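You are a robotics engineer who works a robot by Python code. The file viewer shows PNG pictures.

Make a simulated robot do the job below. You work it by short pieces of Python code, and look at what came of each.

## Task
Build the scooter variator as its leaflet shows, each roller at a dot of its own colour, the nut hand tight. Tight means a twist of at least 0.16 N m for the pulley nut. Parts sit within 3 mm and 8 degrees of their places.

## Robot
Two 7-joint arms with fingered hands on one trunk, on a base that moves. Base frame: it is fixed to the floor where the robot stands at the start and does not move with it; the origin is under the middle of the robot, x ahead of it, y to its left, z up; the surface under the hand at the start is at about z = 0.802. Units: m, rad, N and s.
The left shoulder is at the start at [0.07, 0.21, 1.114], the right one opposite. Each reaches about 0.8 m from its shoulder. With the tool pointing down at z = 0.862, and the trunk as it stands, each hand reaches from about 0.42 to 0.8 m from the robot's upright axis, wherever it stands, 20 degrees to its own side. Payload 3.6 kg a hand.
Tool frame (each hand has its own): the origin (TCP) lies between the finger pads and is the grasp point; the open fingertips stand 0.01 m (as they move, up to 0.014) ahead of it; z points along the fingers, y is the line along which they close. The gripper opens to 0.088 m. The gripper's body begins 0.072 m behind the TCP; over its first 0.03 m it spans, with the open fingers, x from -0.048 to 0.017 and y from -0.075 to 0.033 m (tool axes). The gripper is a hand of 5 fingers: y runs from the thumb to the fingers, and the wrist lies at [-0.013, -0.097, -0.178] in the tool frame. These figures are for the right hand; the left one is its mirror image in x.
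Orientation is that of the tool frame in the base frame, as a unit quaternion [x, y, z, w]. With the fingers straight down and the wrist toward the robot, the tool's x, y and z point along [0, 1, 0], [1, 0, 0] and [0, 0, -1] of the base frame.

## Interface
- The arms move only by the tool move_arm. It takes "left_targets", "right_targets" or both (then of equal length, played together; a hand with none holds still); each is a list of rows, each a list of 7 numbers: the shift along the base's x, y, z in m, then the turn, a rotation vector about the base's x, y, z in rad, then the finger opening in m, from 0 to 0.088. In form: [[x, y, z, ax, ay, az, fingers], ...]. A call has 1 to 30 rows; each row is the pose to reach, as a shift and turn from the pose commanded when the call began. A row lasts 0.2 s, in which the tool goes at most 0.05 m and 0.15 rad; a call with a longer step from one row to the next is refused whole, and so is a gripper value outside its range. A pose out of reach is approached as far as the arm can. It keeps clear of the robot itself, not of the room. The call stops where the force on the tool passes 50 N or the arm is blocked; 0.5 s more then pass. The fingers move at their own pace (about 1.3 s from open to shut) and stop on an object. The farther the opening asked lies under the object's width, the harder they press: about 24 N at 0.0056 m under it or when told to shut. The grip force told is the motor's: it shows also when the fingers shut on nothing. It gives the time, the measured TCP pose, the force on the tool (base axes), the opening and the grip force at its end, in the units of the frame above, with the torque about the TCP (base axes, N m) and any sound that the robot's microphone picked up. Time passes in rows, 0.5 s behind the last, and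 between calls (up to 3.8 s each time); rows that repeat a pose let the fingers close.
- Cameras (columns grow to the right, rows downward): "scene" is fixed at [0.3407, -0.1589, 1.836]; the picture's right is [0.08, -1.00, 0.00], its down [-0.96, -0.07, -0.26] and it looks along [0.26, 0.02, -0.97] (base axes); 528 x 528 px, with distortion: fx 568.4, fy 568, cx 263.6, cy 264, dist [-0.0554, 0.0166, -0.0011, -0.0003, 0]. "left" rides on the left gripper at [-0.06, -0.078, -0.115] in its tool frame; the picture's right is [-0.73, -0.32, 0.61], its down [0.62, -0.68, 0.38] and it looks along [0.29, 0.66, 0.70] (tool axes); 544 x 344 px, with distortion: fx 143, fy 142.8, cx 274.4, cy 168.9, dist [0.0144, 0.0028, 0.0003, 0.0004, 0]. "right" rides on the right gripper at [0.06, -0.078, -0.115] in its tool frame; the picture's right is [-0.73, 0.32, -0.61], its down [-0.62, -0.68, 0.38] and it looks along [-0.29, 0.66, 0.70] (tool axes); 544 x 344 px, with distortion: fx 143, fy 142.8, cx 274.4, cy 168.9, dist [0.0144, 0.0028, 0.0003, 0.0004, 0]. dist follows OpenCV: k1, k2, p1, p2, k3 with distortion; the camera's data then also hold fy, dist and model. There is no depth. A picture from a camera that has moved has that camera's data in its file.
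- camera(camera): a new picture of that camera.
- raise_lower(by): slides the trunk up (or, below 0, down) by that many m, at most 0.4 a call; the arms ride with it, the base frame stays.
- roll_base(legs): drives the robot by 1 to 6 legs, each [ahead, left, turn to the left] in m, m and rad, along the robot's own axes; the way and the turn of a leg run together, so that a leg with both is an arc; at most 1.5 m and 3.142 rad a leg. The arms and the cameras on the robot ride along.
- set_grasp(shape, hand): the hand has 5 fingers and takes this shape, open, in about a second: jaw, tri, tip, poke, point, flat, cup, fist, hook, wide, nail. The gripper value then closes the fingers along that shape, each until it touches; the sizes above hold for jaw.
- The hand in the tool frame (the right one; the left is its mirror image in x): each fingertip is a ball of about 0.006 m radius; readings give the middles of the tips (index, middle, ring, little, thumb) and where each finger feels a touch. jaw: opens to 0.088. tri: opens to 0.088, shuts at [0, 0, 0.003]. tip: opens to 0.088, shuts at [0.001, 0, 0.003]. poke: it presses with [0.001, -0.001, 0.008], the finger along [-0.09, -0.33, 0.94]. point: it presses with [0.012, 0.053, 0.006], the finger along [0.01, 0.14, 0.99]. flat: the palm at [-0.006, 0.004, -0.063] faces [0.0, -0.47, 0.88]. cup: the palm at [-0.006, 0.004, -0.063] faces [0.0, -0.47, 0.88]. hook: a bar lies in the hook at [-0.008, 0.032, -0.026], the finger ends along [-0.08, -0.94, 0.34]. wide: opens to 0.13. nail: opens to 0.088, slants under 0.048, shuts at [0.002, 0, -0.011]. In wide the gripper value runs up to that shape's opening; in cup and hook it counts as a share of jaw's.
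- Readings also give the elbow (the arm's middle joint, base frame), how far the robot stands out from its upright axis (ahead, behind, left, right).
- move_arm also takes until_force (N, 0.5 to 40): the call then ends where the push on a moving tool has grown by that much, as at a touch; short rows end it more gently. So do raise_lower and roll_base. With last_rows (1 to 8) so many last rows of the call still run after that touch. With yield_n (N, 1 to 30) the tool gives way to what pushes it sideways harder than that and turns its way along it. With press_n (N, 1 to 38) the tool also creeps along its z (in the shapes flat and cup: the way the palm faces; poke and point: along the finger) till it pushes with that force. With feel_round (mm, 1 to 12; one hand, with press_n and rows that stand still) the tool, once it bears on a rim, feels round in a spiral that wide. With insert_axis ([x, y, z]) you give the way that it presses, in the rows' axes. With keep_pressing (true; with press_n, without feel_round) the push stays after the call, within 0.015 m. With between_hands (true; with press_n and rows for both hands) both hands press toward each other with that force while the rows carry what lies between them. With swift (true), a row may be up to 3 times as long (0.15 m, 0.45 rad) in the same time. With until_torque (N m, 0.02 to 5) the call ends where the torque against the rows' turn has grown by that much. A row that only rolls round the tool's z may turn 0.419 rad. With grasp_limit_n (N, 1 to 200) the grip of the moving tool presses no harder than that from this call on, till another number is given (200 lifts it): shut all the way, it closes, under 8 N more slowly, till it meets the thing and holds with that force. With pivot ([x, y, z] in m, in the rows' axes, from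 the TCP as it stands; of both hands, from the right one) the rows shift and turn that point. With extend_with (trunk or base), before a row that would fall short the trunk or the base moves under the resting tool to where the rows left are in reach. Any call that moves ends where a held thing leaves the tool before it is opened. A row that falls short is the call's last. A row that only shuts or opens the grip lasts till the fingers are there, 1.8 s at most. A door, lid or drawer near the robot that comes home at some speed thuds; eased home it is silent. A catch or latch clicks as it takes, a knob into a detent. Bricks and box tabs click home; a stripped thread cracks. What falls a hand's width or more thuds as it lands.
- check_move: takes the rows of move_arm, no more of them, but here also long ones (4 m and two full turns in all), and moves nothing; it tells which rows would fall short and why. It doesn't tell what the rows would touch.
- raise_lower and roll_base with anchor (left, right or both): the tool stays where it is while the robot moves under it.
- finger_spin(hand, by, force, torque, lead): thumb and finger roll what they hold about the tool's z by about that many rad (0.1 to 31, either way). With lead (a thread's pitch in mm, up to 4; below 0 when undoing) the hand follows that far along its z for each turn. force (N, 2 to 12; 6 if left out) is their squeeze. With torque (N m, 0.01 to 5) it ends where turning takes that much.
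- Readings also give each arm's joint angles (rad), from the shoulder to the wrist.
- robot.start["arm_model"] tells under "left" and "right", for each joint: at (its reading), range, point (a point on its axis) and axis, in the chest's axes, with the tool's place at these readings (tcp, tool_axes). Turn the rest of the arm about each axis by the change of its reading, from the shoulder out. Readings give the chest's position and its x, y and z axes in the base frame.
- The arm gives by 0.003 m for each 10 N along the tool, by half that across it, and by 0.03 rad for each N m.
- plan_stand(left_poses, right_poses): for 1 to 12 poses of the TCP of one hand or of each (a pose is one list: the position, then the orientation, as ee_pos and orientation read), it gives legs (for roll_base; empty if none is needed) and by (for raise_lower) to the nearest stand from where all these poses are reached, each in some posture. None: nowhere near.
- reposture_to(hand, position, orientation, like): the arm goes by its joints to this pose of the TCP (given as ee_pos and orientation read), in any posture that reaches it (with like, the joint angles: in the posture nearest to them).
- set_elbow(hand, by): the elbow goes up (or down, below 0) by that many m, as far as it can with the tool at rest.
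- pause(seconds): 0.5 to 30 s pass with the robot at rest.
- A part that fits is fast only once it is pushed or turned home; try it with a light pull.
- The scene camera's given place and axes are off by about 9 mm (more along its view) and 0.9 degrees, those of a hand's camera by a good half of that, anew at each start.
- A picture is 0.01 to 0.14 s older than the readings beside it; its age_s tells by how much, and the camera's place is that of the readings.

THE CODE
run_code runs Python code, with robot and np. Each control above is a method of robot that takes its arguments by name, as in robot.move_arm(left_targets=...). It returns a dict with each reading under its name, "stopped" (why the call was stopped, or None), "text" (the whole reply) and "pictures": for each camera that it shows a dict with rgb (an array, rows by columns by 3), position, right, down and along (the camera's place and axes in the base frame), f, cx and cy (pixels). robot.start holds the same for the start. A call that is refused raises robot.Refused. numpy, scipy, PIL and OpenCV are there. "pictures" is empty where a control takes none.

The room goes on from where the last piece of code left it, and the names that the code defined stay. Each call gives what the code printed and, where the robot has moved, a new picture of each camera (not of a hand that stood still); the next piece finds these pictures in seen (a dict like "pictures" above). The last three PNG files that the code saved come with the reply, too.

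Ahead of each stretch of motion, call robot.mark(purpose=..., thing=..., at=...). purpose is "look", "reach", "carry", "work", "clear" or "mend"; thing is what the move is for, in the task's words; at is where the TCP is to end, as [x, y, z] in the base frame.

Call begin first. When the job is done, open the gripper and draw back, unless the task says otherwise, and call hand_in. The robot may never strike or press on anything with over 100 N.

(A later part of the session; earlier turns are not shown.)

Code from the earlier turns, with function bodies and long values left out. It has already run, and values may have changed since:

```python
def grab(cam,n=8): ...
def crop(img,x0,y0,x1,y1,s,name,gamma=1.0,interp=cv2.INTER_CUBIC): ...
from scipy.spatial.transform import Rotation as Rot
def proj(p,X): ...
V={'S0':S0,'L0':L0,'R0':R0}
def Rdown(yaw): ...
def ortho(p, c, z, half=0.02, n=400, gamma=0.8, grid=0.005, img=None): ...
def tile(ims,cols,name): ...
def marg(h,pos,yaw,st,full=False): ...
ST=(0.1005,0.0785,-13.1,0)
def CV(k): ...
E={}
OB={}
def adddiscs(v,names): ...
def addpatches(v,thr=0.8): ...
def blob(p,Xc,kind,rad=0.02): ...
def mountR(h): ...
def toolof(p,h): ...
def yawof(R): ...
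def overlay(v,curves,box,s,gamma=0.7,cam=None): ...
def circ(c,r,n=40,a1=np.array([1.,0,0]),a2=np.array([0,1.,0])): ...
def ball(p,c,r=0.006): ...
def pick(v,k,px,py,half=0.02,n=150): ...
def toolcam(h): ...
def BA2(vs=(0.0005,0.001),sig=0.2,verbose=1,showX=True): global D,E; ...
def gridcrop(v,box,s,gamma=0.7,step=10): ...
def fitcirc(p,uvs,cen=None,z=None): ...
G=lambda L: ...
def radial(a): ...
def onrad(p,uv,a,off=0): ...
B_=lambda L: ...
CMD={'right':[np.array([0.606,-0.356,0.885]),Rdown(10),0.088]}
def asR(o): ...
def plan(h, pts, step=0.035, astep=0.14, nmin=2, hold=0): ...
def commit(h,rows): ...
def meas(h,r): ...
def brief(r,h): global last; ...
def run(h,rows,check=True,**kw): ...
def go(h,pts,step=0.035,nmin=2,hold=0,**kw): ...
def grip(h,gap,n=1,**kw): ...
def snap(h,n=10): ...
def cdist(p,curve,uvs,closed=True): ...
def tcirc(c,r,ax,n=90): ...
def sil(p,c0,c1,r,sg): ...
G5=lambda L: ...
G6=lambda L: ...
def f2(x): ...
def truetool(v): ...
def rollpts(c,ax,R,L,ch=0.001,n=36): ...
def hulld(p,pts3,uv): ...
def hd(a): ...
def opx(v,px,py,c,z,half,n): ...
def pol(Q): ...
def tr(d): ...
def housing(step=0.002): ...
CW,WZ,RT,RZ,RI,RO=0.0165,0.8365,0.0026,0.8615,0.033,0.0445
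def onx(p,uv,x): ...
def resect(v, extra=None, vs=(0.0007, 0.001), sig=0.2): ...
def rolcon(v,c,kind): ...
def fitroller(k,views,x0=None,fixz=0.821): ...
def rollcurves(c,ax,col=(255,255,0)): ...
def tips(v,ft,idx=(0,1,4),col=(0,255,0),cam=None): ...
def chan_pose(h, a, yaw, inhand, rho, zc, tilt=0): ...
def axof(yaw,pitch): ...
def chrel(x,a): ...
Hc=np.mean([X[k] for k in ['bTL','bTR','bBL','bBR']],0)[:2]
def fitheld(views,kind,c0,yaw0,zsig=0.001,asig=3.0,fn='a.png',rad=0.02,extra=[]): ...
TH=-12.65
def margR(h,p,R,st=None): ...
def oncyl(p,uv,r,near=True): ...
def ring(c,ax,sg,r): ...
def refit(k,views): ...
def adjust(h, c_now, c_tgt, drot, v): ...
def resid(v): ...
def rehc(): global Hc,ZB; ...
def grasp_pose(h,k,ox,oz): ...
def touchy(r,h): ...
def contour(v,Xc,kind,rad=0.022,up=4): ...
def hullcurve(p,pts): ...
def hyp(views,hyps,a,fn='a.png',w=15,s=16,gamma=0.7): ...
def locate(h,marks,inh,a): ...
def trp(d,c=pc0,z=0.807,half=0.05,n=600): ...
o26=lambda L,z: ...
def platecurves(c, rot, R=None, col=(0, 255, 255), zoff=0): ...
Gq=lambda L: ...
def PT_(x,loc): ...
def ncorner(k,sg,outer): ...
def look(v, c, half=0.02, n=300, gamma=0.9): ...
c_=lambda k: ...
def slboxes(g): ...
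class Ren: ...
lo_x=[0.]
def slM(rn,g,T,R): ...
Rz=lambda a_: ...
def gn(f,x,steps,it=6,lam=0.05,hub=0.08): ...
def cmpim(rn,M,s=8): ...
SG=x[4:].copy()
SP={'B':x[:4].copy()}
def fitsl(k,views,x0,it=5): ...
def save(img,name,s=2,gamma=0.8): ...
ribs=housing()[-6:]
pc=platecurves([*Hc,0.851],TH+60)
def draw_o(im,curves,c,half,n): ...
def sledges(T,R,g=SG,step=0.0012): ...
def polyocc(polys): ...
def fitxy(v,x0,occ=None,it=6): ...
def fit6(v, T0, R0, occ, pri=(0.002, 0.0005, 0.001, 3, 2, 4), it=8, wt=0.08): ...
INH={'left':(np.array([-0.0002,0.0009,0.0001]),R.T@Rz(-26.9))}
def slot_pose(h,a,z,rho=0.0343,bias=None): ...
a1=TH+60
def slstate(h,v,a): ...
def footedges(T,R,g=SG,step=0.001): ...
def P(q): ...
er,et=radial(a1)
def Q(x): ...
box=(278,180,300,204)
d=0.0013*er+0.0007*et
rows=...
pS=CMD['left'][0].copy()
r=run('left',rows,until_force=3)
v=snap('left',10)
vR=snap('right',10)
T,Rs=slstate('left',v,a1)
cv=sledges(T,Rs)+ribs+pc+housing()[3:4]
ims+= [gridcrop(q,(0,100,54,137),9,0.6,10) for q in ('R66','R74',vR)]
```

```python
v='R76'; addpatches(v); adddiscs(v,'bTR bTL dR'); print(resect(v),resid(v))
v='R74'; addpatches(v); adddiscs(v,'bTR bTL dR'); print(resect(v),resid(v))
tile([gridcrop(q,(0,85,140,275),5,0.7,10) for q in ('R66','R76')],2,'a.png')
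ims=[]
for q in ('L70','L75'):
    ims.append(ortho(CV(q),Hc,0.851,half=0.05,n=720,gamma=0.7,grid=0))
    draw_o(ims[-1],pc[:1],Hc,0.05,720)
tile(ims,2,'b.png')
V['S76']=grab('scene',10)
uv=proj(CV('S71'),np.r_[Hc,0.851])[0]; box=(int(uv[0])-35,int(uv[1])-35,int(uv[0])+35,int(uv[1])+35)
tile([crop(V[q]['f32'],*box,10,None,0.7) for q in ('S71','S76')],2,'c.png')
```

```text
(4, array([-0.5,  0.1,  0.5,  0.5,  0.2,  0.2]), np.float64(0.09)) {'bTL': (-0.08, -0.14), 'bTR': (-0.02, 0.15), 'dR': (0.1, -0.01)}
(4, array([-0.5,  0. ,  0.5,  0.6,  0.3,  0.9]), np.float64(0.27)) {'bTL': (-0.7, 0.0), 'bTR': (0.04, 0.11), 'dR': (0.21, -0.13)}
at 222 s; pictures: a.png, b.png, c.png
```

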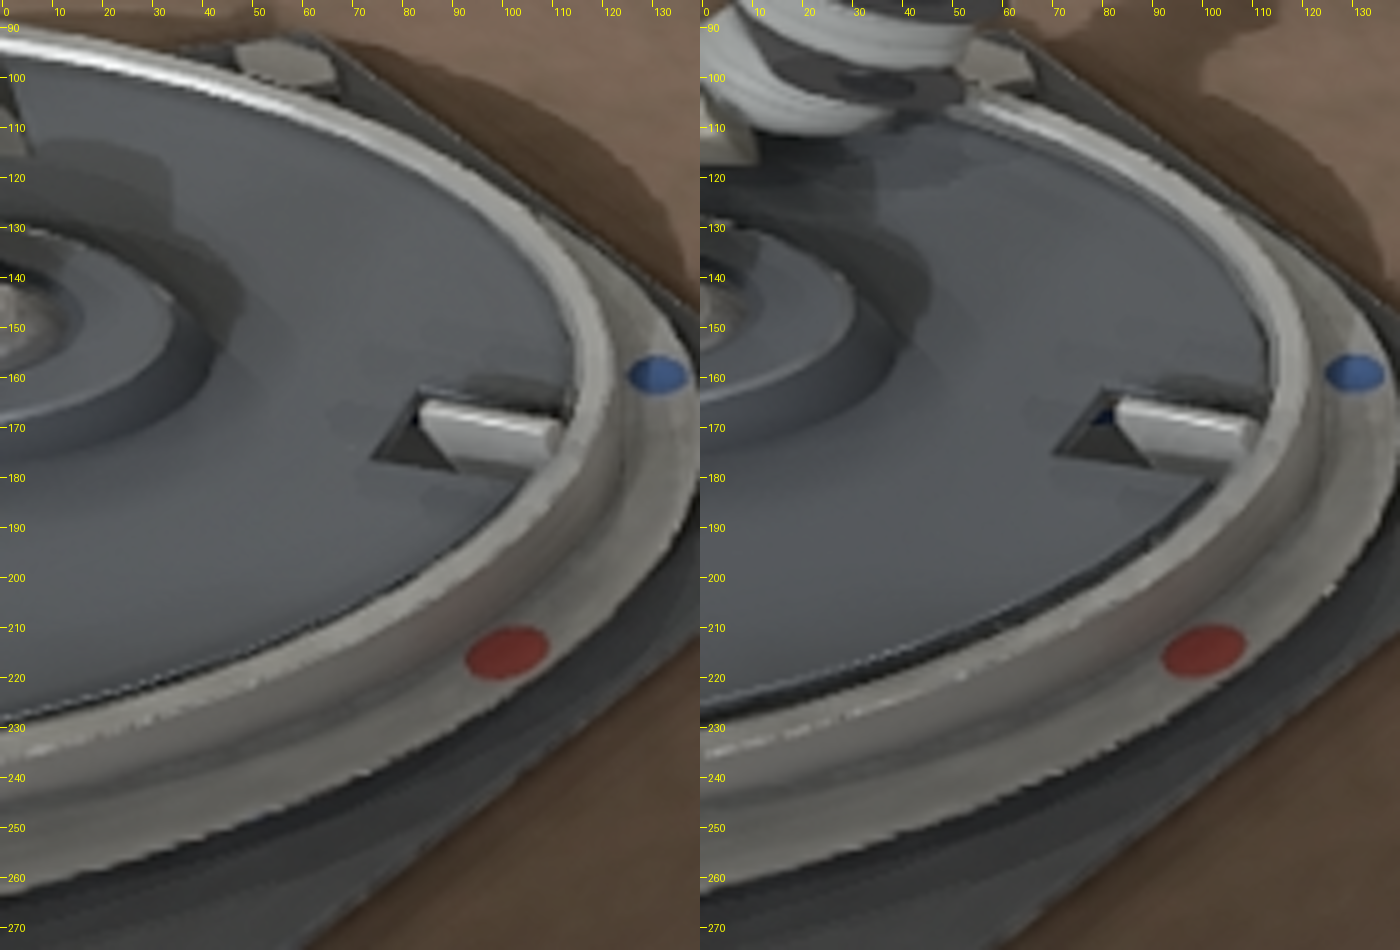

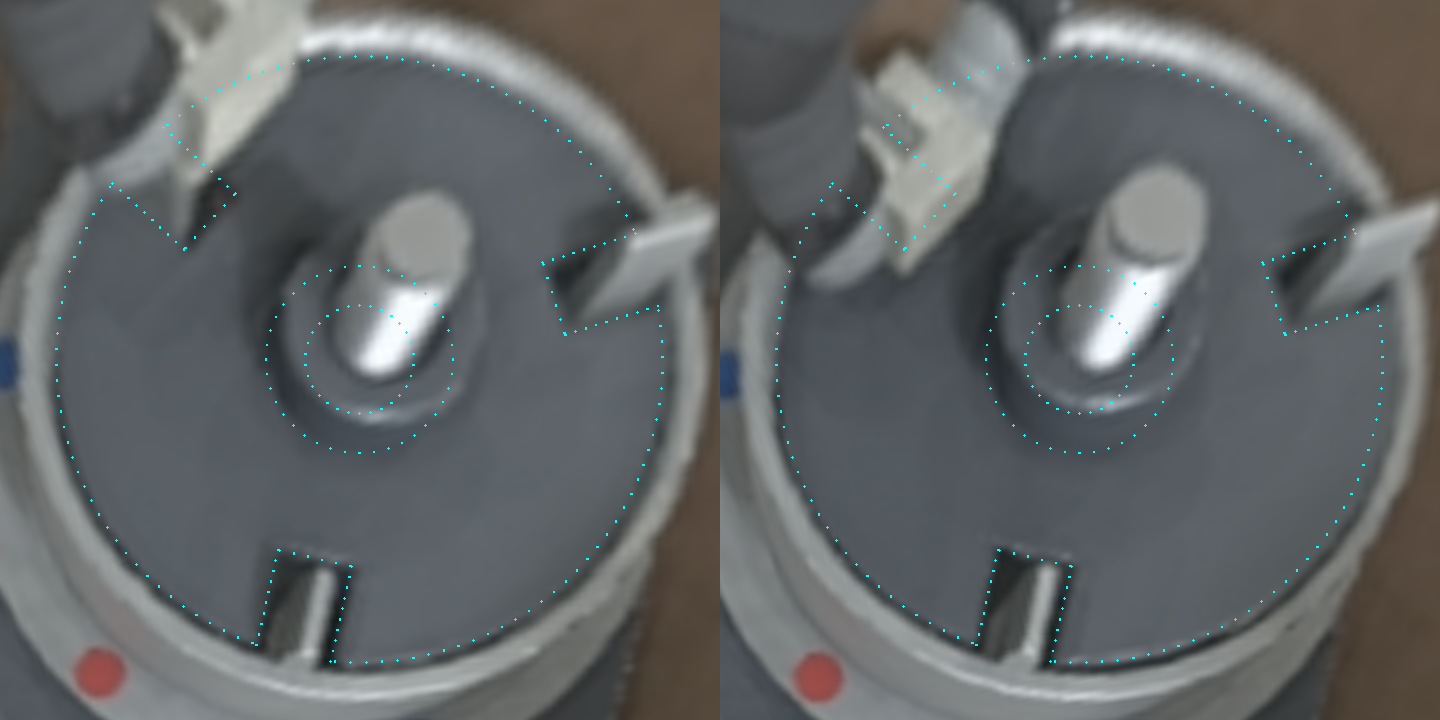

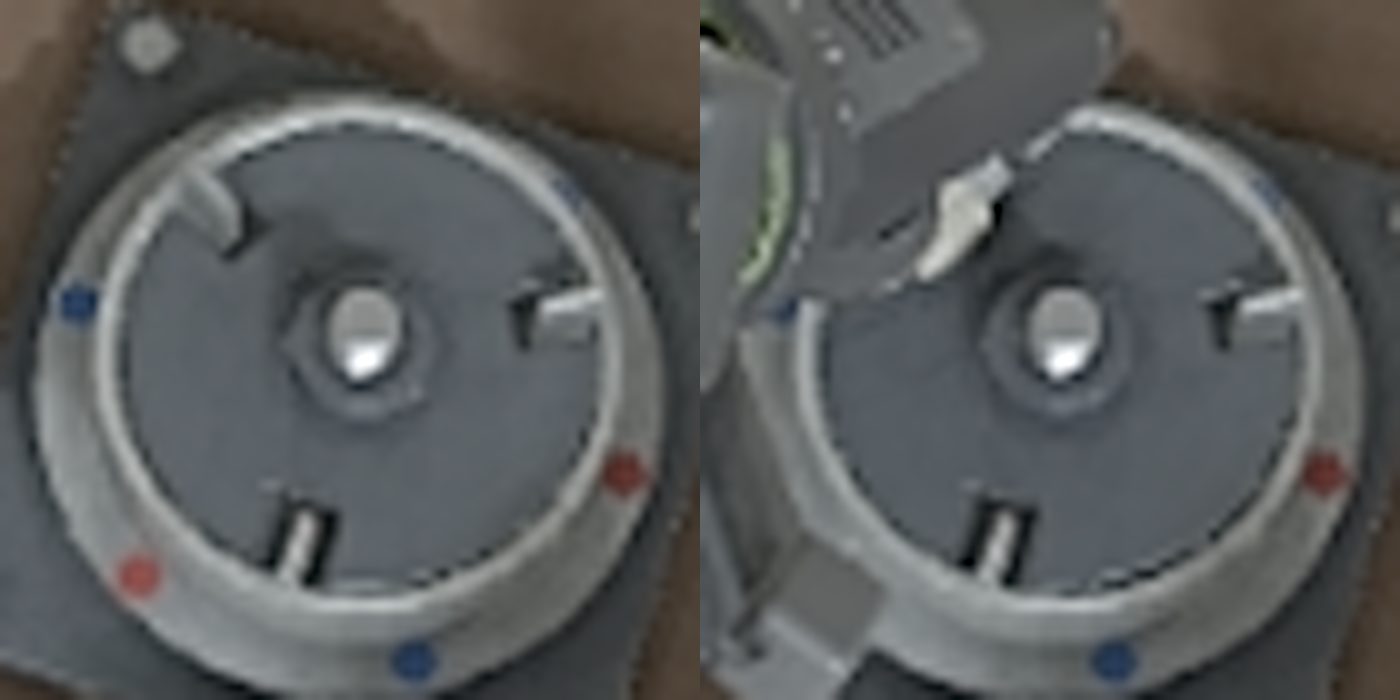

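```python
a2=TH+180; a3=TH+300
for h,pos,yaw in [('left',np.r_[SP['A'][:2],0.82],-109.2),('left',np.r_[Hc+0.035*radial(a2)[0][:2],0.86],-102.65),('left',np.r_[Hc+0.035*radial(a2)[0][:2],0.885],-102.65),
                  ('right',np.r_[SP['A'][:2],0.82],70.8),('right',np.r_[Hc+0.035*radial(a2)[0][:2],0.86],77.35),('right',np.r_[SP['C'][:2],0.82],-68.1),('right',np.r_[Hc+0.035*radial(a3)[0][:2],0.86],17.35),
                  ('right',[0.7468,-0.0423,0.82],35),('left',[0.7468,-0.0423,0.82],-85),('left',[0.7468,-0.0423,0.82],-25),('left',[*Hc,0.87],-45),('left',[*Hc,0.87],-25),('right',[*Hc,0.87],35)]:
    print(h,np.round(pos,3),yaw,marg(h,pos,yaw,ST))
p0,R0,g=CMD['left']
rows=[np.r_[0,0,0.04,0,0,0,0.03],np.r_[np.r_[Hc+0.035*radial(a2)[0][:2],0.86]-p0,0,0,np.radians(-102.65+43.6),0.03]]
print(robot.check_move(left_targets=[q.tolist() for q in rows])['text'][:600])
```

```text
left [ 0.697 -0.007  0.82 ] -109.2 0.2937656863526228
left [ 0.566 -0.189  0.86 ] -102.65 0.4198435136876362
left [ 0.566 -0.189  0.885] -102.65 0.4272028069183818
right [ 0.697 -0.007  0.82 ] 70.8 0.2947667161364209
right [ 0.566 -0.189  0.86 ] 77.35 0.5361693022503604
right [ 0.674 -0.401  0.82 ] -68.1 0.3402365060056711
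right [ 0.611 -0.231  0.86 ] 17.35 0.6955667784437995
right [ 0.747 -0.042  0.82 ] 35 0.3172543864171373
left [ 0.747 -0.042  0.82 ] -85 0.11193041360298639
left [ 0.747 -0.042  0.82 ] -25 0.6168562627014915
left [ 0.6   -0.197  0.87 ] -45 0.3895330606873291
left [ 0.6   -0.197  0.87 ] -25 0.27952149553037087
right [ 0.6   -0.197  0.87 ] 35 0.7222939092785252
every row is in reach
left fingertips at the last pose, as now bent (base frame): [[0.562, -0.199, 0.858], [0.572, -0.188, 0.91], [0.586, -0.19, 0.916], [0.596, -0.191, 0.92], [0.567, -0.177, 0.859]]
at 224 s; pictures: scene
```

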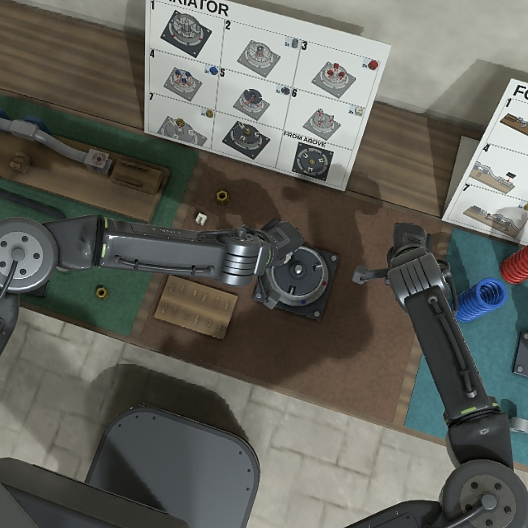

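```python
p0=CMD['left'][0].copy()
robot.mark(purpose='clear',thing='slider',at=[float(q) for q in p0+[0.002,0.012,0.04]])
r=grip('left',0.022)
print(r['left_fingertips'])
r=go('left',[(p0+[0,0,0.016],CMD['left'][1],0.024),(p0+[0.002,0.012,0.04],-48,0.028)],step=0.012)
v=snap('left',12); vR=snap('right',8); print(v,vR)
addpatches(v); adddiscs(v,'bBL bBR dL dF dFL'); print(resect(v))
tile([gridcrop(v,(270,150,380,250),7,0.8,10),gridcrop(vR,(0,85,140,235),5,0.7,10)],2,'a.png')
```

```text
t 226.7 stop None | ee [ 0.6228 -0.1728  0.8592] cam [ 0.6228 -0.1728  0.8592] cmd [ 0.6242 -0.173   0.8577] yaw -43.6 z [-0.001  0.006] F [-0.6, -1.2, 0.7] T [-0.01, -0.01, 0.01] gap 0.0247 grip 3.6
   > left_mean force: [0.11, -0.25, 0.79]
   > left_touch: [[-0.0038, 0.0178, 0.01], -, -, -, [0.0018, -0.0199, 0.009]]
   > left joints allow a turn about the tool's z of: [1.222, -1.047]
[[-0.0015, 0.0174, 0.0028], [0.007, -0.0029, -0.0471], [0.0219, -0.0045, -0.0528], [0.0308, -0.0056, -0.0583], [-0.0021, -0.0166, 0.0026]]
t 229.3 stop None | ee [ 0.6242 -0.1583  0.8997] cam [ 0.6242 -0.1583  0.8997] cmd [ 0.6262 -0.161   0.8977] yaw -47.9 z [0.002 0.005] F [-0.3, 0.8, 0.9] T [0.02, 0.0, 0.04] gap 0.0278 grip 0.1
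   > left joints allow a turn about the tool's z of: [1.396, -1.222]
L77 R78
(8, array([ 0.9, -0.1,  0.3, -0.2, -0. , -0. ]), np.float64(0.11))
at 242 s; pictures: scene, left, a.png
```

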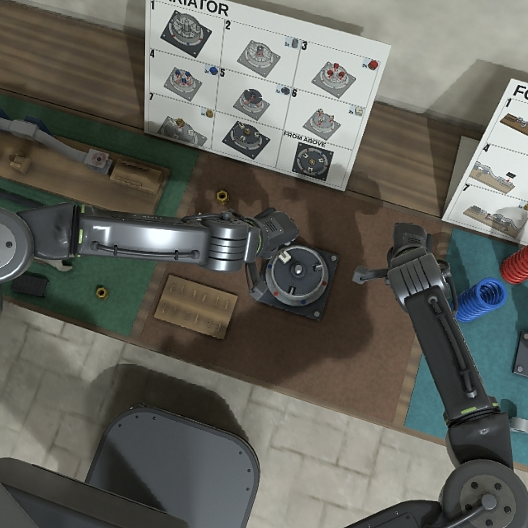

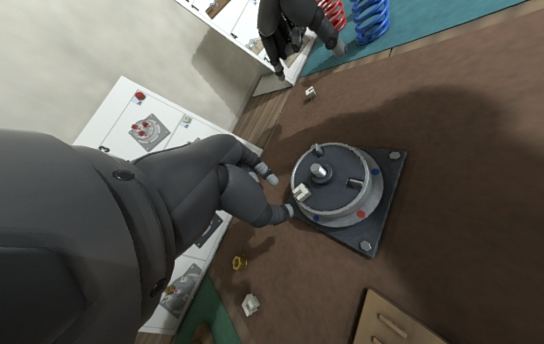

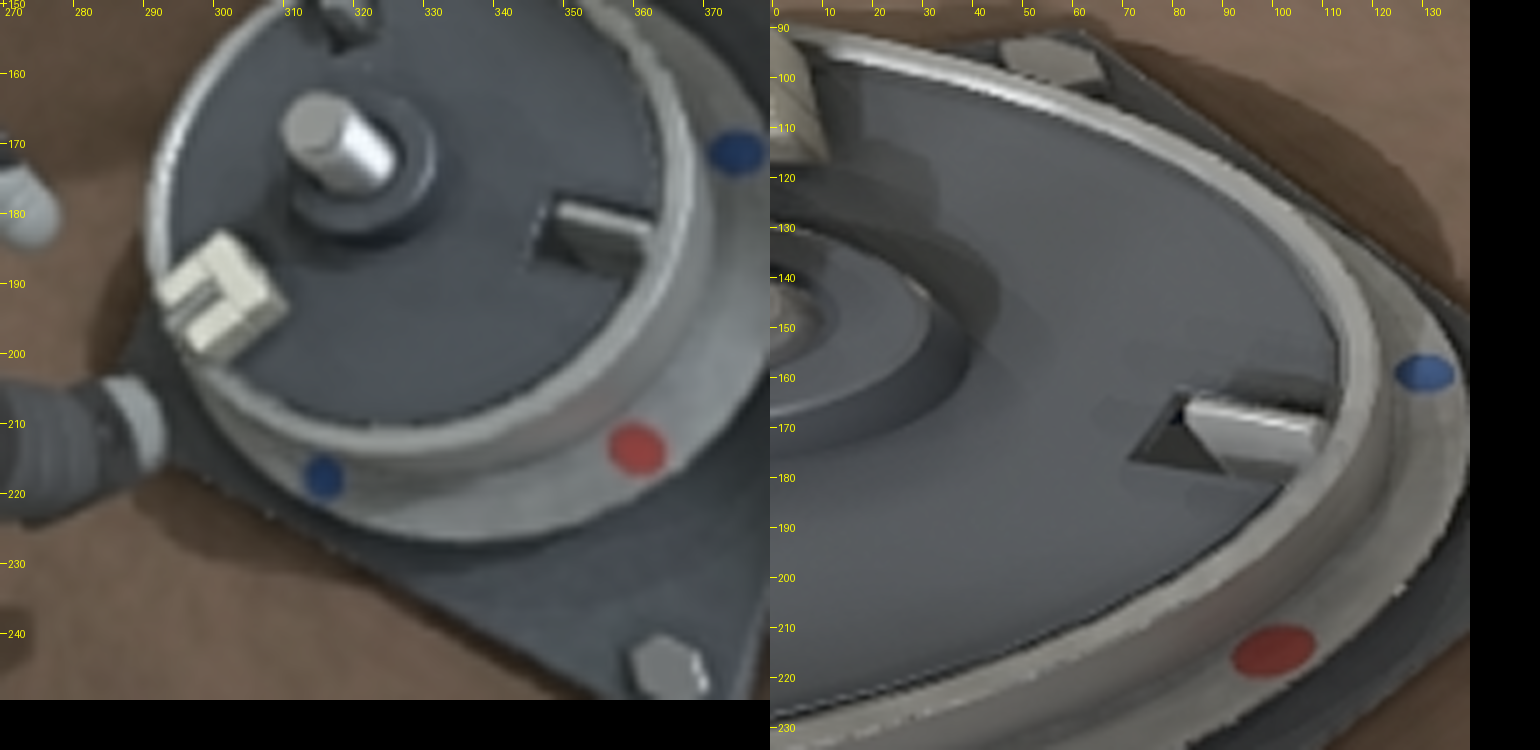

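```python
V['S77']=grab('scene',10)
# scene view: correct its place from the bolts and dots
for q in ('S77',):
    adddiscs(q,'bTL bTR bBL bBR dF dR dL'); print(resect(q),resid(q))
v='R78'; addpatches(v); adddiscs(v,'bTR bTL dR'); print(resect(v),resid(v))
def headboxes(g): return slboxes(g)[:3]
def fitseat(views,a,x0=(0.035,0,0.8605,0,0,0),occ={},it=8):
    er,et=radial(a); O=np.r_[Hc,0]
    def pose(x): return O+x[0]*er+x[1]*et+[0,0,x[2]],Rz(a)@Rot.from_rotvec(np.radians(x[3:])).as_matrix()
    rens=[Ren(q,pose(np.array(x0,float))[0]-[0,0,0.004],rad=0.016,occ=occ.get(q)) for q in views]
    def M_(rn,x):
        lo_x[0]=SG[1]/2-SG[7]-1e-4; return rn.masks(headboxes(SG),*pose(x),SG[6])
    def f(x,st):
        o=[x[3:5]/3*0.15]
        for rn in rens:
            M=M_(rn,x)
            if st: rn.setup(M)
            o.append(rn.res(M))
        return np.concatenate(o)
    x,rms,sd=gn(f,x0,[3e-4]*3+[1.5]*3,it=it); print(x,rms,sd)
    return x,pose(x),[im for rn in rens for im in cmpim(rn,M_(rn,x),12)]
x,(T,Rs),ims=fitseat(['L77','S77'],a1)
tile(ims,4,'a.png')
cv=sledges(T,Rs)
uv=proj(CV('S77'),T)[0]; box=(int(uv[0])-12,int(uv[1])-12,int(uv[0])+12,int(uv[1])+12)
tile([overlay('L77',cv+ribs+pc,(288,178,316,206),18,0.9),overlay('S77',cv+ribs+pc,box,21,0.9),overlay('R78',cv+pc,(0,90,28,125),14,0.7)],3,'b.png')
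```

```text
(6, array([-0.1,  0. ,  0.2, -0.1,  0.1,  0.5]), np.float64(0.72)) {'bTR': (-0.01, -0.12), 'bBL': (-2.02, 1.45), 'bBR': (0.12, -0.11), 'dL': (-0.01, -0.06), 'dF': (0.12, -0.0), 'dR': (0.09, -0.01)}
(4, array([-0.5,  0.2,  0.2,  0.1,  0. ,  0.6]), np.float64(0.11)) {'bTL': (-0.17, 0.17), 'bTR': (0.03, 0.04), 'dR': (0.04, -0.12)}
[ 0.0342  0.0007  0.8615 -0.9334 -4.9749 -0.0116] 0.07211074772693536 [0.0001 0.0001 0.0002 0.6958 0.9558 0.5017]
at 250 s; pictures: a.png, b.png
```

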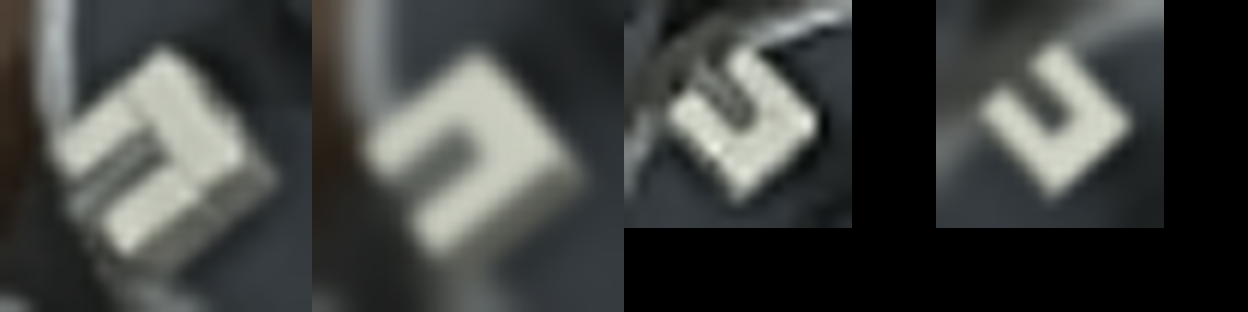

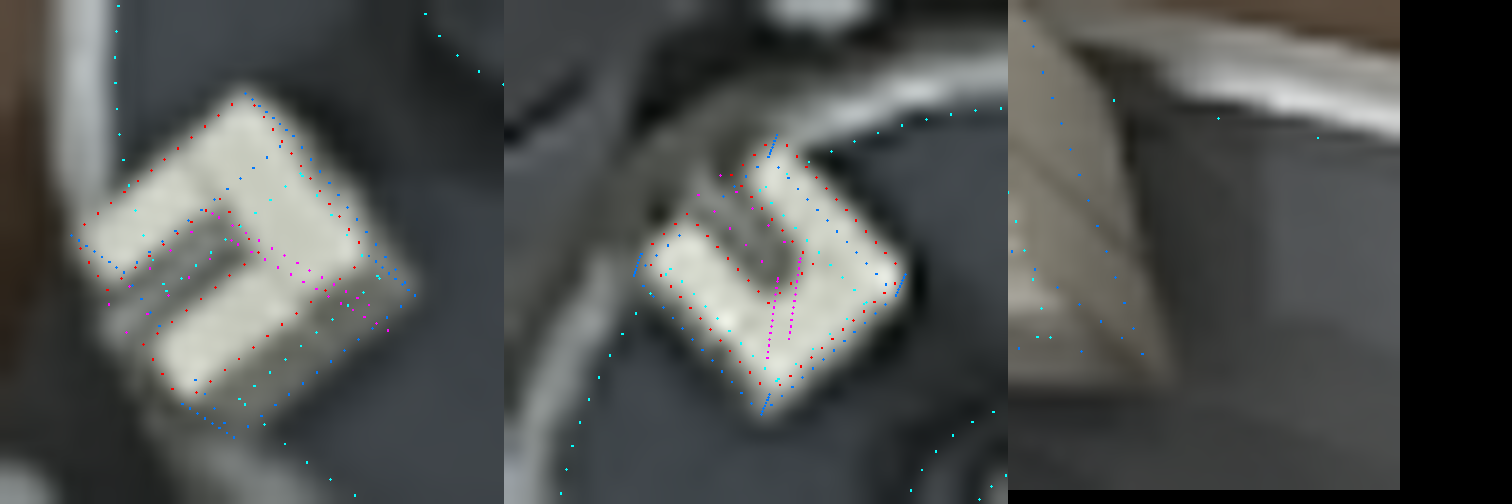

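```python
OB['bBL'].pop('S77',None); print(resect('S77'))
def fitseat(views,a,x0=(0.035,0,0.8605,0,0,0),occ={},it=8,tw=3):
    er,et=radial(a); O=np.r_[Hc,0]
    def pose(x): return O+x[0]*er+x[1]*et+[0,0,x[2]],Rz(a)@Rot.from_rotvec(np.radians(x[3:])).as_matrix()
    rens=[Ren(q,pose(np.array(x0,float))[0]-[0,0,0.004],rad=0.016,occ=occ.get(q)) for q in views]
    def M_(rn,x):
        lo_x[0]=SG[1]/2-SG[7]-1e-4; return rn.masks(headboxes(SG),*pose(x),SG[6])
    def f(x,st):
        o=[x[3:5]/tw*0.15]
        for rn in rens:
            M=M_(rn,x)
            if st: rn.setup(M)
            o.append(rn.res(M))
        return np.concatenate(o)
    x,rms,sd=gn(f,x0,[3e-4]*3+[1.5]*3,it=it); print((x*[1e3,1e3,1,1,1,1]).round(4),round(rms,3))
    return x,pose(x),[im for rn in rens for im in cmpim(rn,M_(rn,x),12)]
x,(T,Rs),ims=fitseat(['L77','S77'],a1,tw=0.05)
cv=sledges(T,Rs)
uv=proj(CV('S77'),T)[0]; box=(int(uv[0])-12,int(uv[1])-12,int(uv[0])+12,int(uv[1])+12)
tile([overlay('L77',cv+ribs+pc,(288,178,316,206),18,0.9),overlay('S77',cv+ribs+pc,box,21,0.9),overlay('R78',cv+pc,(0,90,28,125),14,0.7)],3,'b.png')
```

```text
(5, array([-0. , -0. ,  0. , -0.1,  0. ,  0.2]), np.float64(0.06))
[34.4978  0.4711  0.8611 -0.0035 -0.0079 -0.9203] 0.074
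at 250 s; pictures: b.png
```

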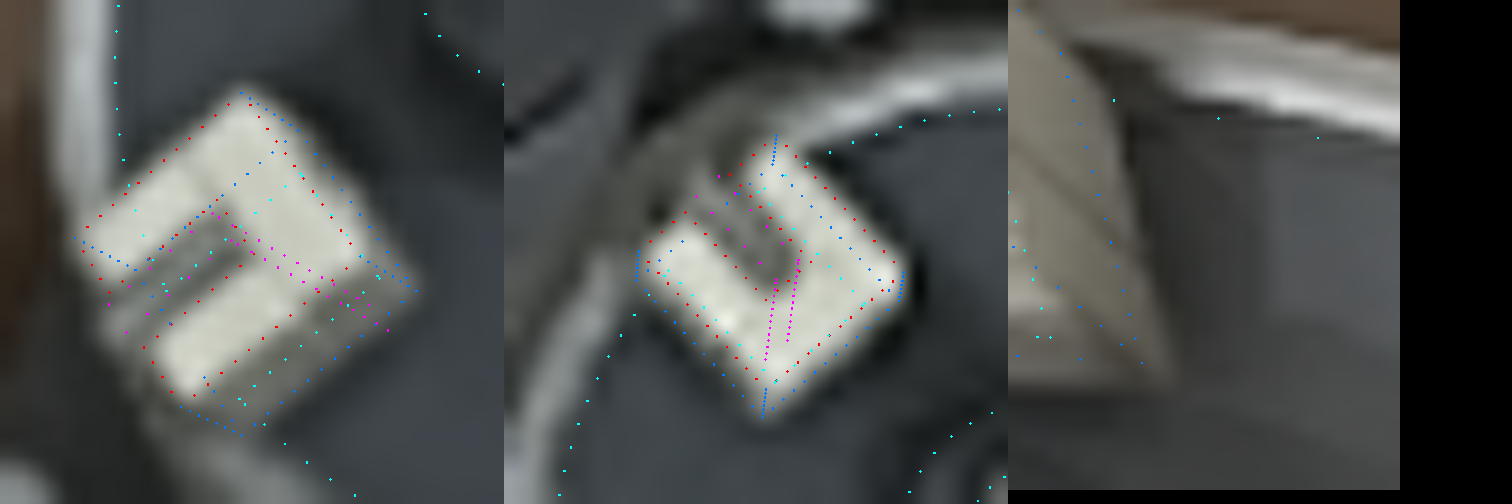

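```python
xA=fitsl('A',['L69','L70','L71','L73','L75','L77'],SP['A'].copy())
def fitz(views,x0):
    rens=[Ren(q,np.r_[x0[:2],0.812]) for q in views]
    def f(x,st):
        o=[]
        for rn in rens:
            M=slM(rn,SG,np.r_[x[:2],0.8207],Rz(x[2]))
            if st: rn.setup(M)
            o.append(rn.res(M))
        return np.concatenate(o)
    return gn(f,[x0[0],x0[1],x0[3]],[3e-4,3e-4,1.5],it=5)
print(fitz(['L69','L71','L75','L77'],SP['A']))
yA=159.8-270
pA=np.r_[SP['A'][:2],0.8213]-Rdown(yA)@np.array([-0.0005,0,0])-np.array([0.0005,0.0026,0])
p0=CMD['left'][0].copy()
rows=plan('left',[(np.array([0.660,-0.075,0.893]),-82,0.028),(pA+[-0.004,-0.008,0.038],yA+3,0.028),(pA+[0,0,0.016],yA,0.028)])
robot.mark(purpose='reach',thing='slider',at=[float(q) for q in pA])
r=run('left',rows)
v=snap('left',12); print(v)
t,R=truetool(v); print(t)
cv=sledges(SP['A'][:3],Rz(159.8))+tips(v,r['left_fingertips'],(0,4))
tile([gridcrop(v,(262,172,312,222),14,0.8,5),overlay(v,cv,(262,172,312,222),14,0.8)],2,'a.png')
```

```text
A [  0.6978  -0.007    0.8194 161.4971] 0.054
(array([  0.6965,  -0.0081, 161.1958]), np.float64(0.057079891080954376), array([0.    , 0.    , 0.2503]))
t 253.5 stop None | ee [ 0.695  -0.0088  0.8382] cam [ 0.695  -0.0088  0.8382] cmd [ 0.6966 -0.0102  0.8373] yaw -110.0 z [ 0.005 -0.005] F [-0.4, -0.8, -0.2] T [-0.04, 0.01, 0.01] gap 0.0279 grip 0.1
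   > left joints allow a turn about the tool's z of: [0.175, -0.698]
L79
[ 0.6949 -0.0075  0.8368]
at 262 s; pictures: scene, left, a.png
```

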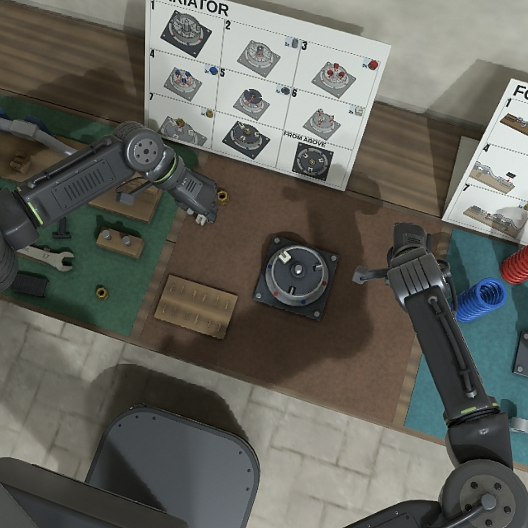

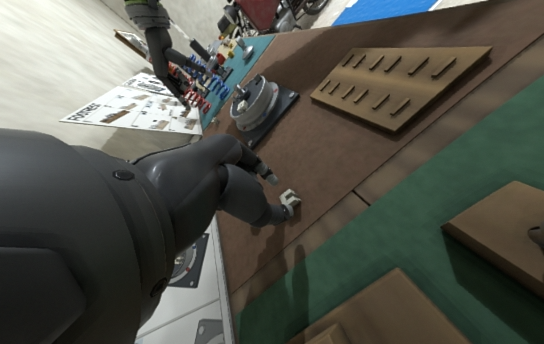

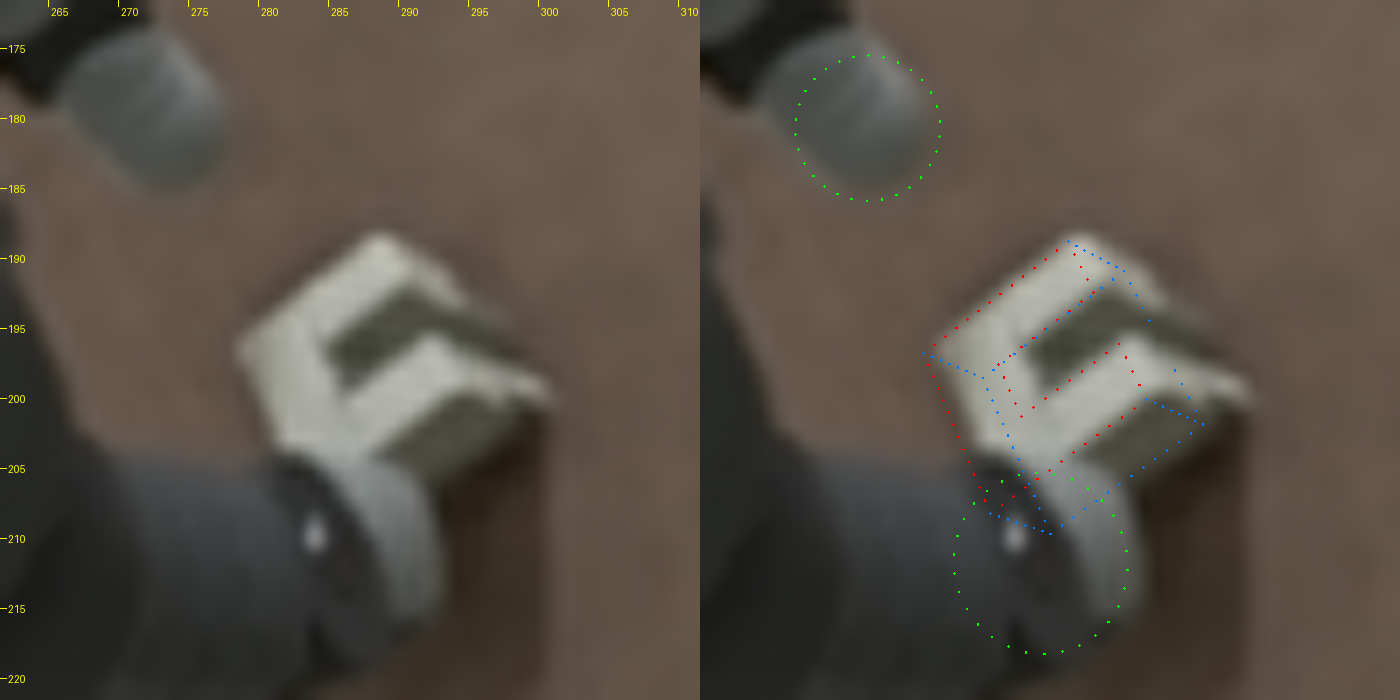

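```python
occ=polyocc([[(260,203),(279,203.5),(283,203.5),(289,204),(293,207),(295,214),(290,225),(260,225)],[(255,160),(276,170),(280,181),(277,187),(270,187),(255,180)]])
x,rms,sd,rn=fitxy(v,np.array([0.6953,-0.0072,0.8207,160.5]),occ); print(x,rms)
t,R=truetool(v); rel=R.T@(np.r_[x[:2],0.8207]-t); print(rel,yawof(R))
def onray(v,rel,z):
    t,R=truetool(v); c=R.T@(CV(v)['position']-t); return c+(rel-c)*(z-c[2])/(rel[2]-c[2])
rel2=onray(v,rel,0.0164); print(rel2)
tile(cmpim(rn,slM(rn,SG,np.r_[x[:2],0.8207],Rz(x[2])),12),2,'a.png')
```

```text
[  0.695   -0.0068 160.2938] 0.06518360568303329
[-0.0003 -0.0007  0.0161] -110.08378558333747
[-0.0002 -0.0005  0.0164]
at 262 s; pictures: a.png
```

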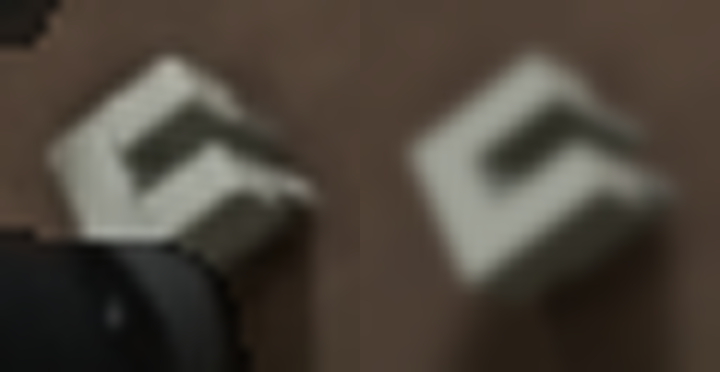

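```python
p0=CMD['left'][0].copy(); yA=160.4-270
p1=p0+Rdown(yA)@np.array([-0.0001,-0.0004,0.0159])
r=go('left',[(p1,yA,0.024)],step=0.008,until_force=3)
if r['stopped'] is None:
    r=grip('left',0.0,grasp_limit_n=7)
print(r['left_fingertips'])
v=snap('left',10); print(v)
t,R=truetool(v); print(t)
cv=sledges(t+R@np.array([-0.0008,0,0.0006]),Rz(160.4))+footedges(t+R@np.array([-0.0008,0,0.0006]),Rz(160.4))
tile([gridcrop(v,(262,172,302,212),18,0.8,5),overlay(v,cv,(262,172,302,212),18,0.8)],2,'a.png')
```

```text
t 265.4 stop None | ee [ 0.696  -0.0072  0.8232] cam [ 0.696  -0.0072  0.8232] cmd [ 0.6966 -0.0098  0.8214] yaw -109.6 z [ 0.006 -0.003] F [-1.3, 0.6, 0.4] T [0.01, 0.0, -0.05] gap 0.0232 grip 0.0
   > left joints allow a turn about the tool's z of: [0.175, -0.698]
t 267.3 stop None | ee [ 0.696  -0.0075  0.8227] cam [ 0.696  -0.0075  0.8227] cmd [ 0.6966 -0.0098  0.8214] yaw -109.6 z [ 0.004 -0.001] F [-0.3, -0.4, 0.4] T [0.05, -0.01, 0.02] gap 0.0125 grip 6.8
   > left_mean force: [-0.01, -0.23, 0.15]
   > left_touch: [[-0.0015, 0.0088, 0.0031], -, -, -, [-0.0003, -0.0077, 0.0013]]
   > left joints allow a turn about the tool's z of: [0.175, -0.698]
[[-0.0003, 0.011, 0.0028], [0.0066, -0.0031, -0.0465], [0.0206, -0.0063, -0.0512], [0.0309, -0.0062, -0.0554], [-0.0001, -0.0121, 0.0018]]
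L80
[ 0.6956 -0.0076  0.8222]
at 274 s; pictures: scene, left, a.png
```

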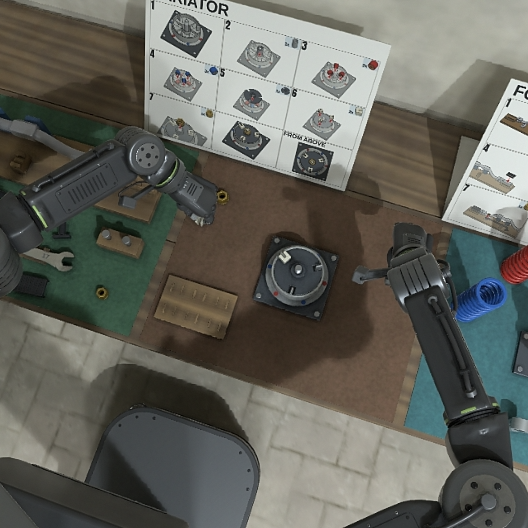

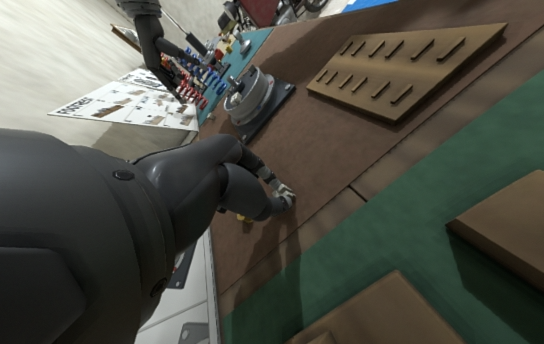

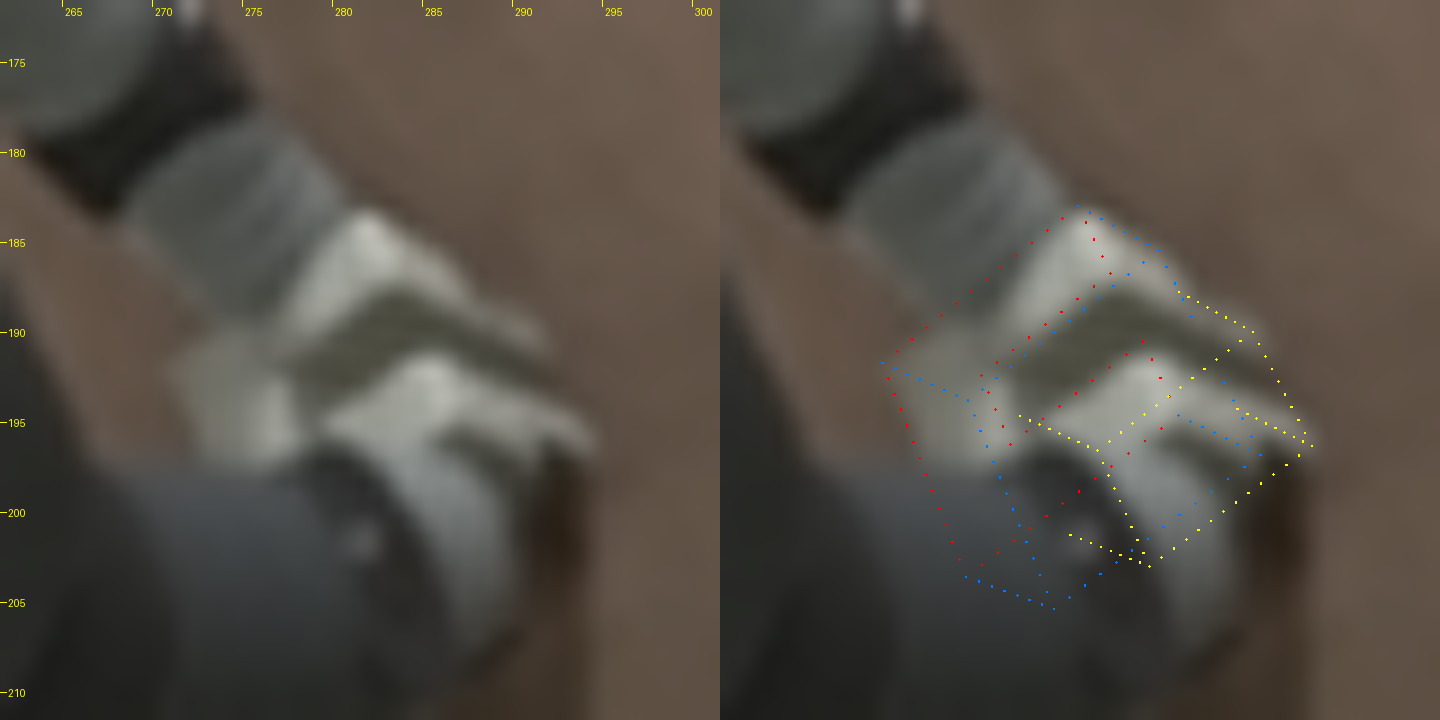

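```python
occ80=polyocc([[(255,197),(277,197.2),(279,196.3),(282,196.5),(285.5,197),(289,199.5),(291,203),(291,225),(255,225)],[(255,160),(274,172),(280.8,181.5),(279,185),(278,190),(278.5,197),(255,197)]])
t,R=truetool('L80')
o=fit6('L80',np.array([-0.0008,0,0.0009]),R.T@Rz(160.4),occ80,pri=(0.002,0.0002,0.002,2,1,3)); print(o[0],o[2],o[3])
INH['left']=(o[0],R.T@Rz(160.4-o[2][5]))
tile(cmpim(o[5],o[6],12),2,'b.png')
RH=Rdown(yawof(Rz(a2)@INH['left'][1].T))
pH=np.r_[Hc,0.8835]+0.0349*radial(a2)[0]-RH@INH['left'][0]-np.array([0.0,0.0026,0.0013])
print(pH,yawof(RH))
p0=CMD['left'][0].copy()
rows=plan('left',[(p0+[-0.001,-0.001,0.018],yA,0.0),(np.array([0.640,-0.075,0.888]),-106,0.0),(pH+[0.009,0.018,0.006],-103,0.0),(pH,RH,0.0)],step=0.03)
robot.mark(purpose='carry',thing='slider',at=[float(q) for q in pH-[0,0,0.0225]])
r=run('left',rows)
v=snap('left',12); print(v,r['left_fingertips'])
save(V[v]['rgb'],'a.png',2)
```

```text
[-0.0006  0.      0.0011] [ 0.0002  0.      0.0002  0.9486 -0.0769 -0.011 ] 0.061243971983482005
[ 0.5668 -0.1922  0.8833] -102.77881959350555
t 278.2 stop None | ee [ 0.5673 -0.191   0.8848] cam [ 0.5673 -0.191   0.8848] cmd [ 0.5668 -0.1922  0.8833] yaw -103.1 z [ 0.002 -0.002] F [-0.4, 1.3, -0.3] T [0.03, -0.01, 0.0] gap 0.0122 grip 6.9
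   > left_touch: [[0.0, 0.008, 0.0028], -, -, -, [-0.0003, -0.0083, 0.0017]]
   > left joints allow a turn about the tool's z of: [0.524, -2.094]
L81 [[-0.0003, 0.011, 0.0028], [0.0073, -0.0019, -0.0489], [0.0206, -0.0042, -0.0554], [0.0303, -0.0047, -0.0588], [-0.0003, -0.0129, 0.0025]]
at 286 s; pictures: scene, left, b.png, a.png
```

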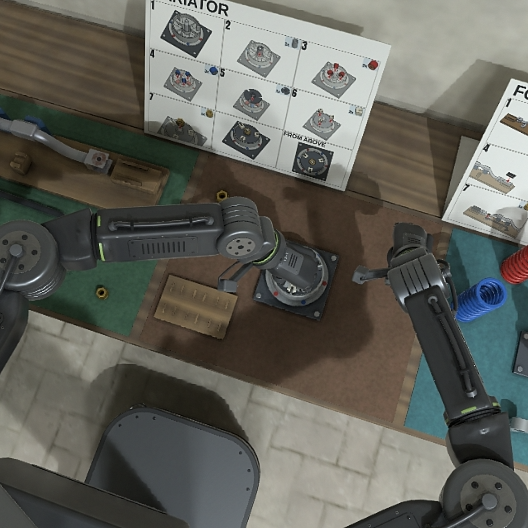

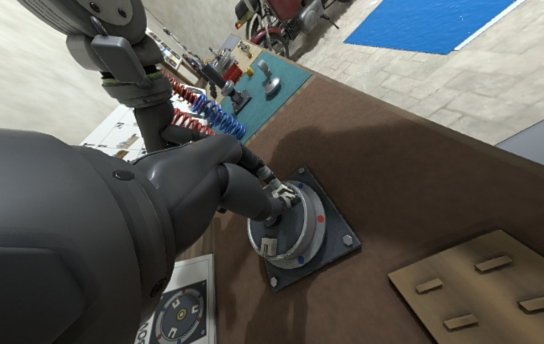

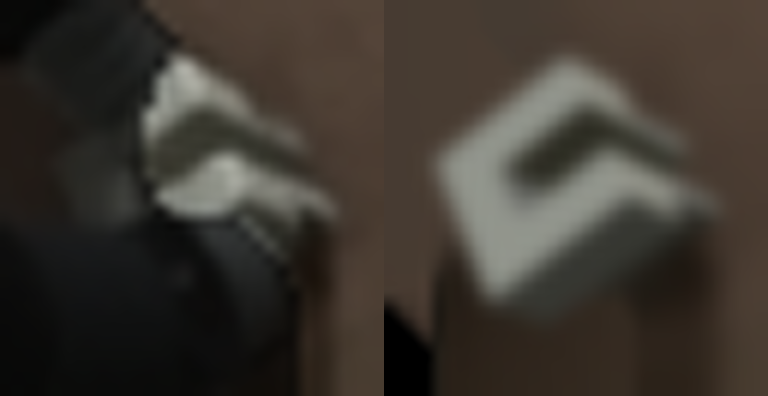

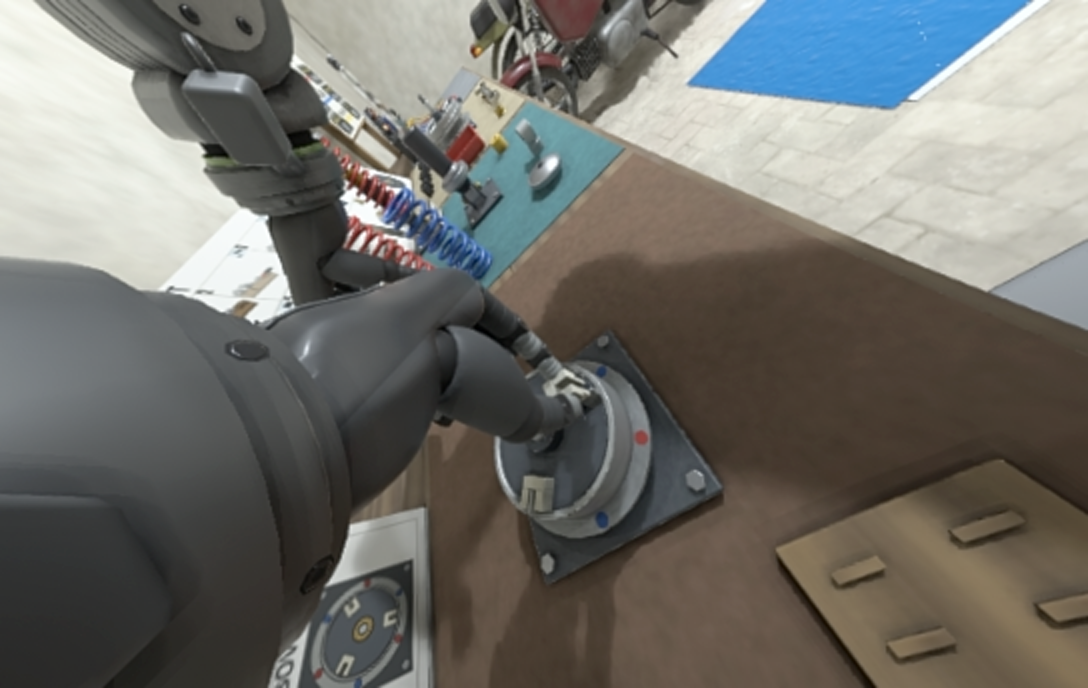

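```python
v='L81'
print(addpatches(v)); adddiscs(v,'bBL bBR bTL dL dF dFL'); print(resect(v),resid(v))
T,Rs=slstate('left',v,a2)
cv=sledges(T,Rs)+footedges(T,Rs)+ribs+pc
tile([gridcrop(v,(266,176,310,214),17,0.8,5),overlay(v,cv,(266,176,310,214),17,0.8)],2,'a.png')
V['S81']=grab('scene',10); E['S81']=E['S77']
uv=proj(CV('S81'),T)[0]; box=(int(uv[0])-15,int(uv[1])-12,int(uv[0])+15,int(uv[1])+18)
tile([crop(V['S81']['f32'],*box,22,None,0.8),overlay('S81',cv,box,22,0.8)],2,'b.png')
a=V['L80']['f32'][170:215,260:305].mean(-1); b=V['L81']['f32'][170:215,260:305].mean(-1)
save(np.stack([a,b,b],-1),'c.png',16,1.0)
```

```text
[]
(6, array([ 2.1,  0.1,  1.4, -0. , -0.5,  0.4]), np.float64(0.07)) {'bTL': (0.0, 0.16), 'bBL': (-0.02, 0.02), 'bBR': (-0.02, 0.0), 'dL': (-0.02, 0.03), 'dF': (0.06, -0.05), 'dFL': (-0.11, -0.11)}
top rho 35.26 tan -0.45 z 0.8837 | foot rho 35.28 tan -0.49 z 0.8663 | heading err -0.4
at 294 s; pictures: a.png, b.png, c.png
```

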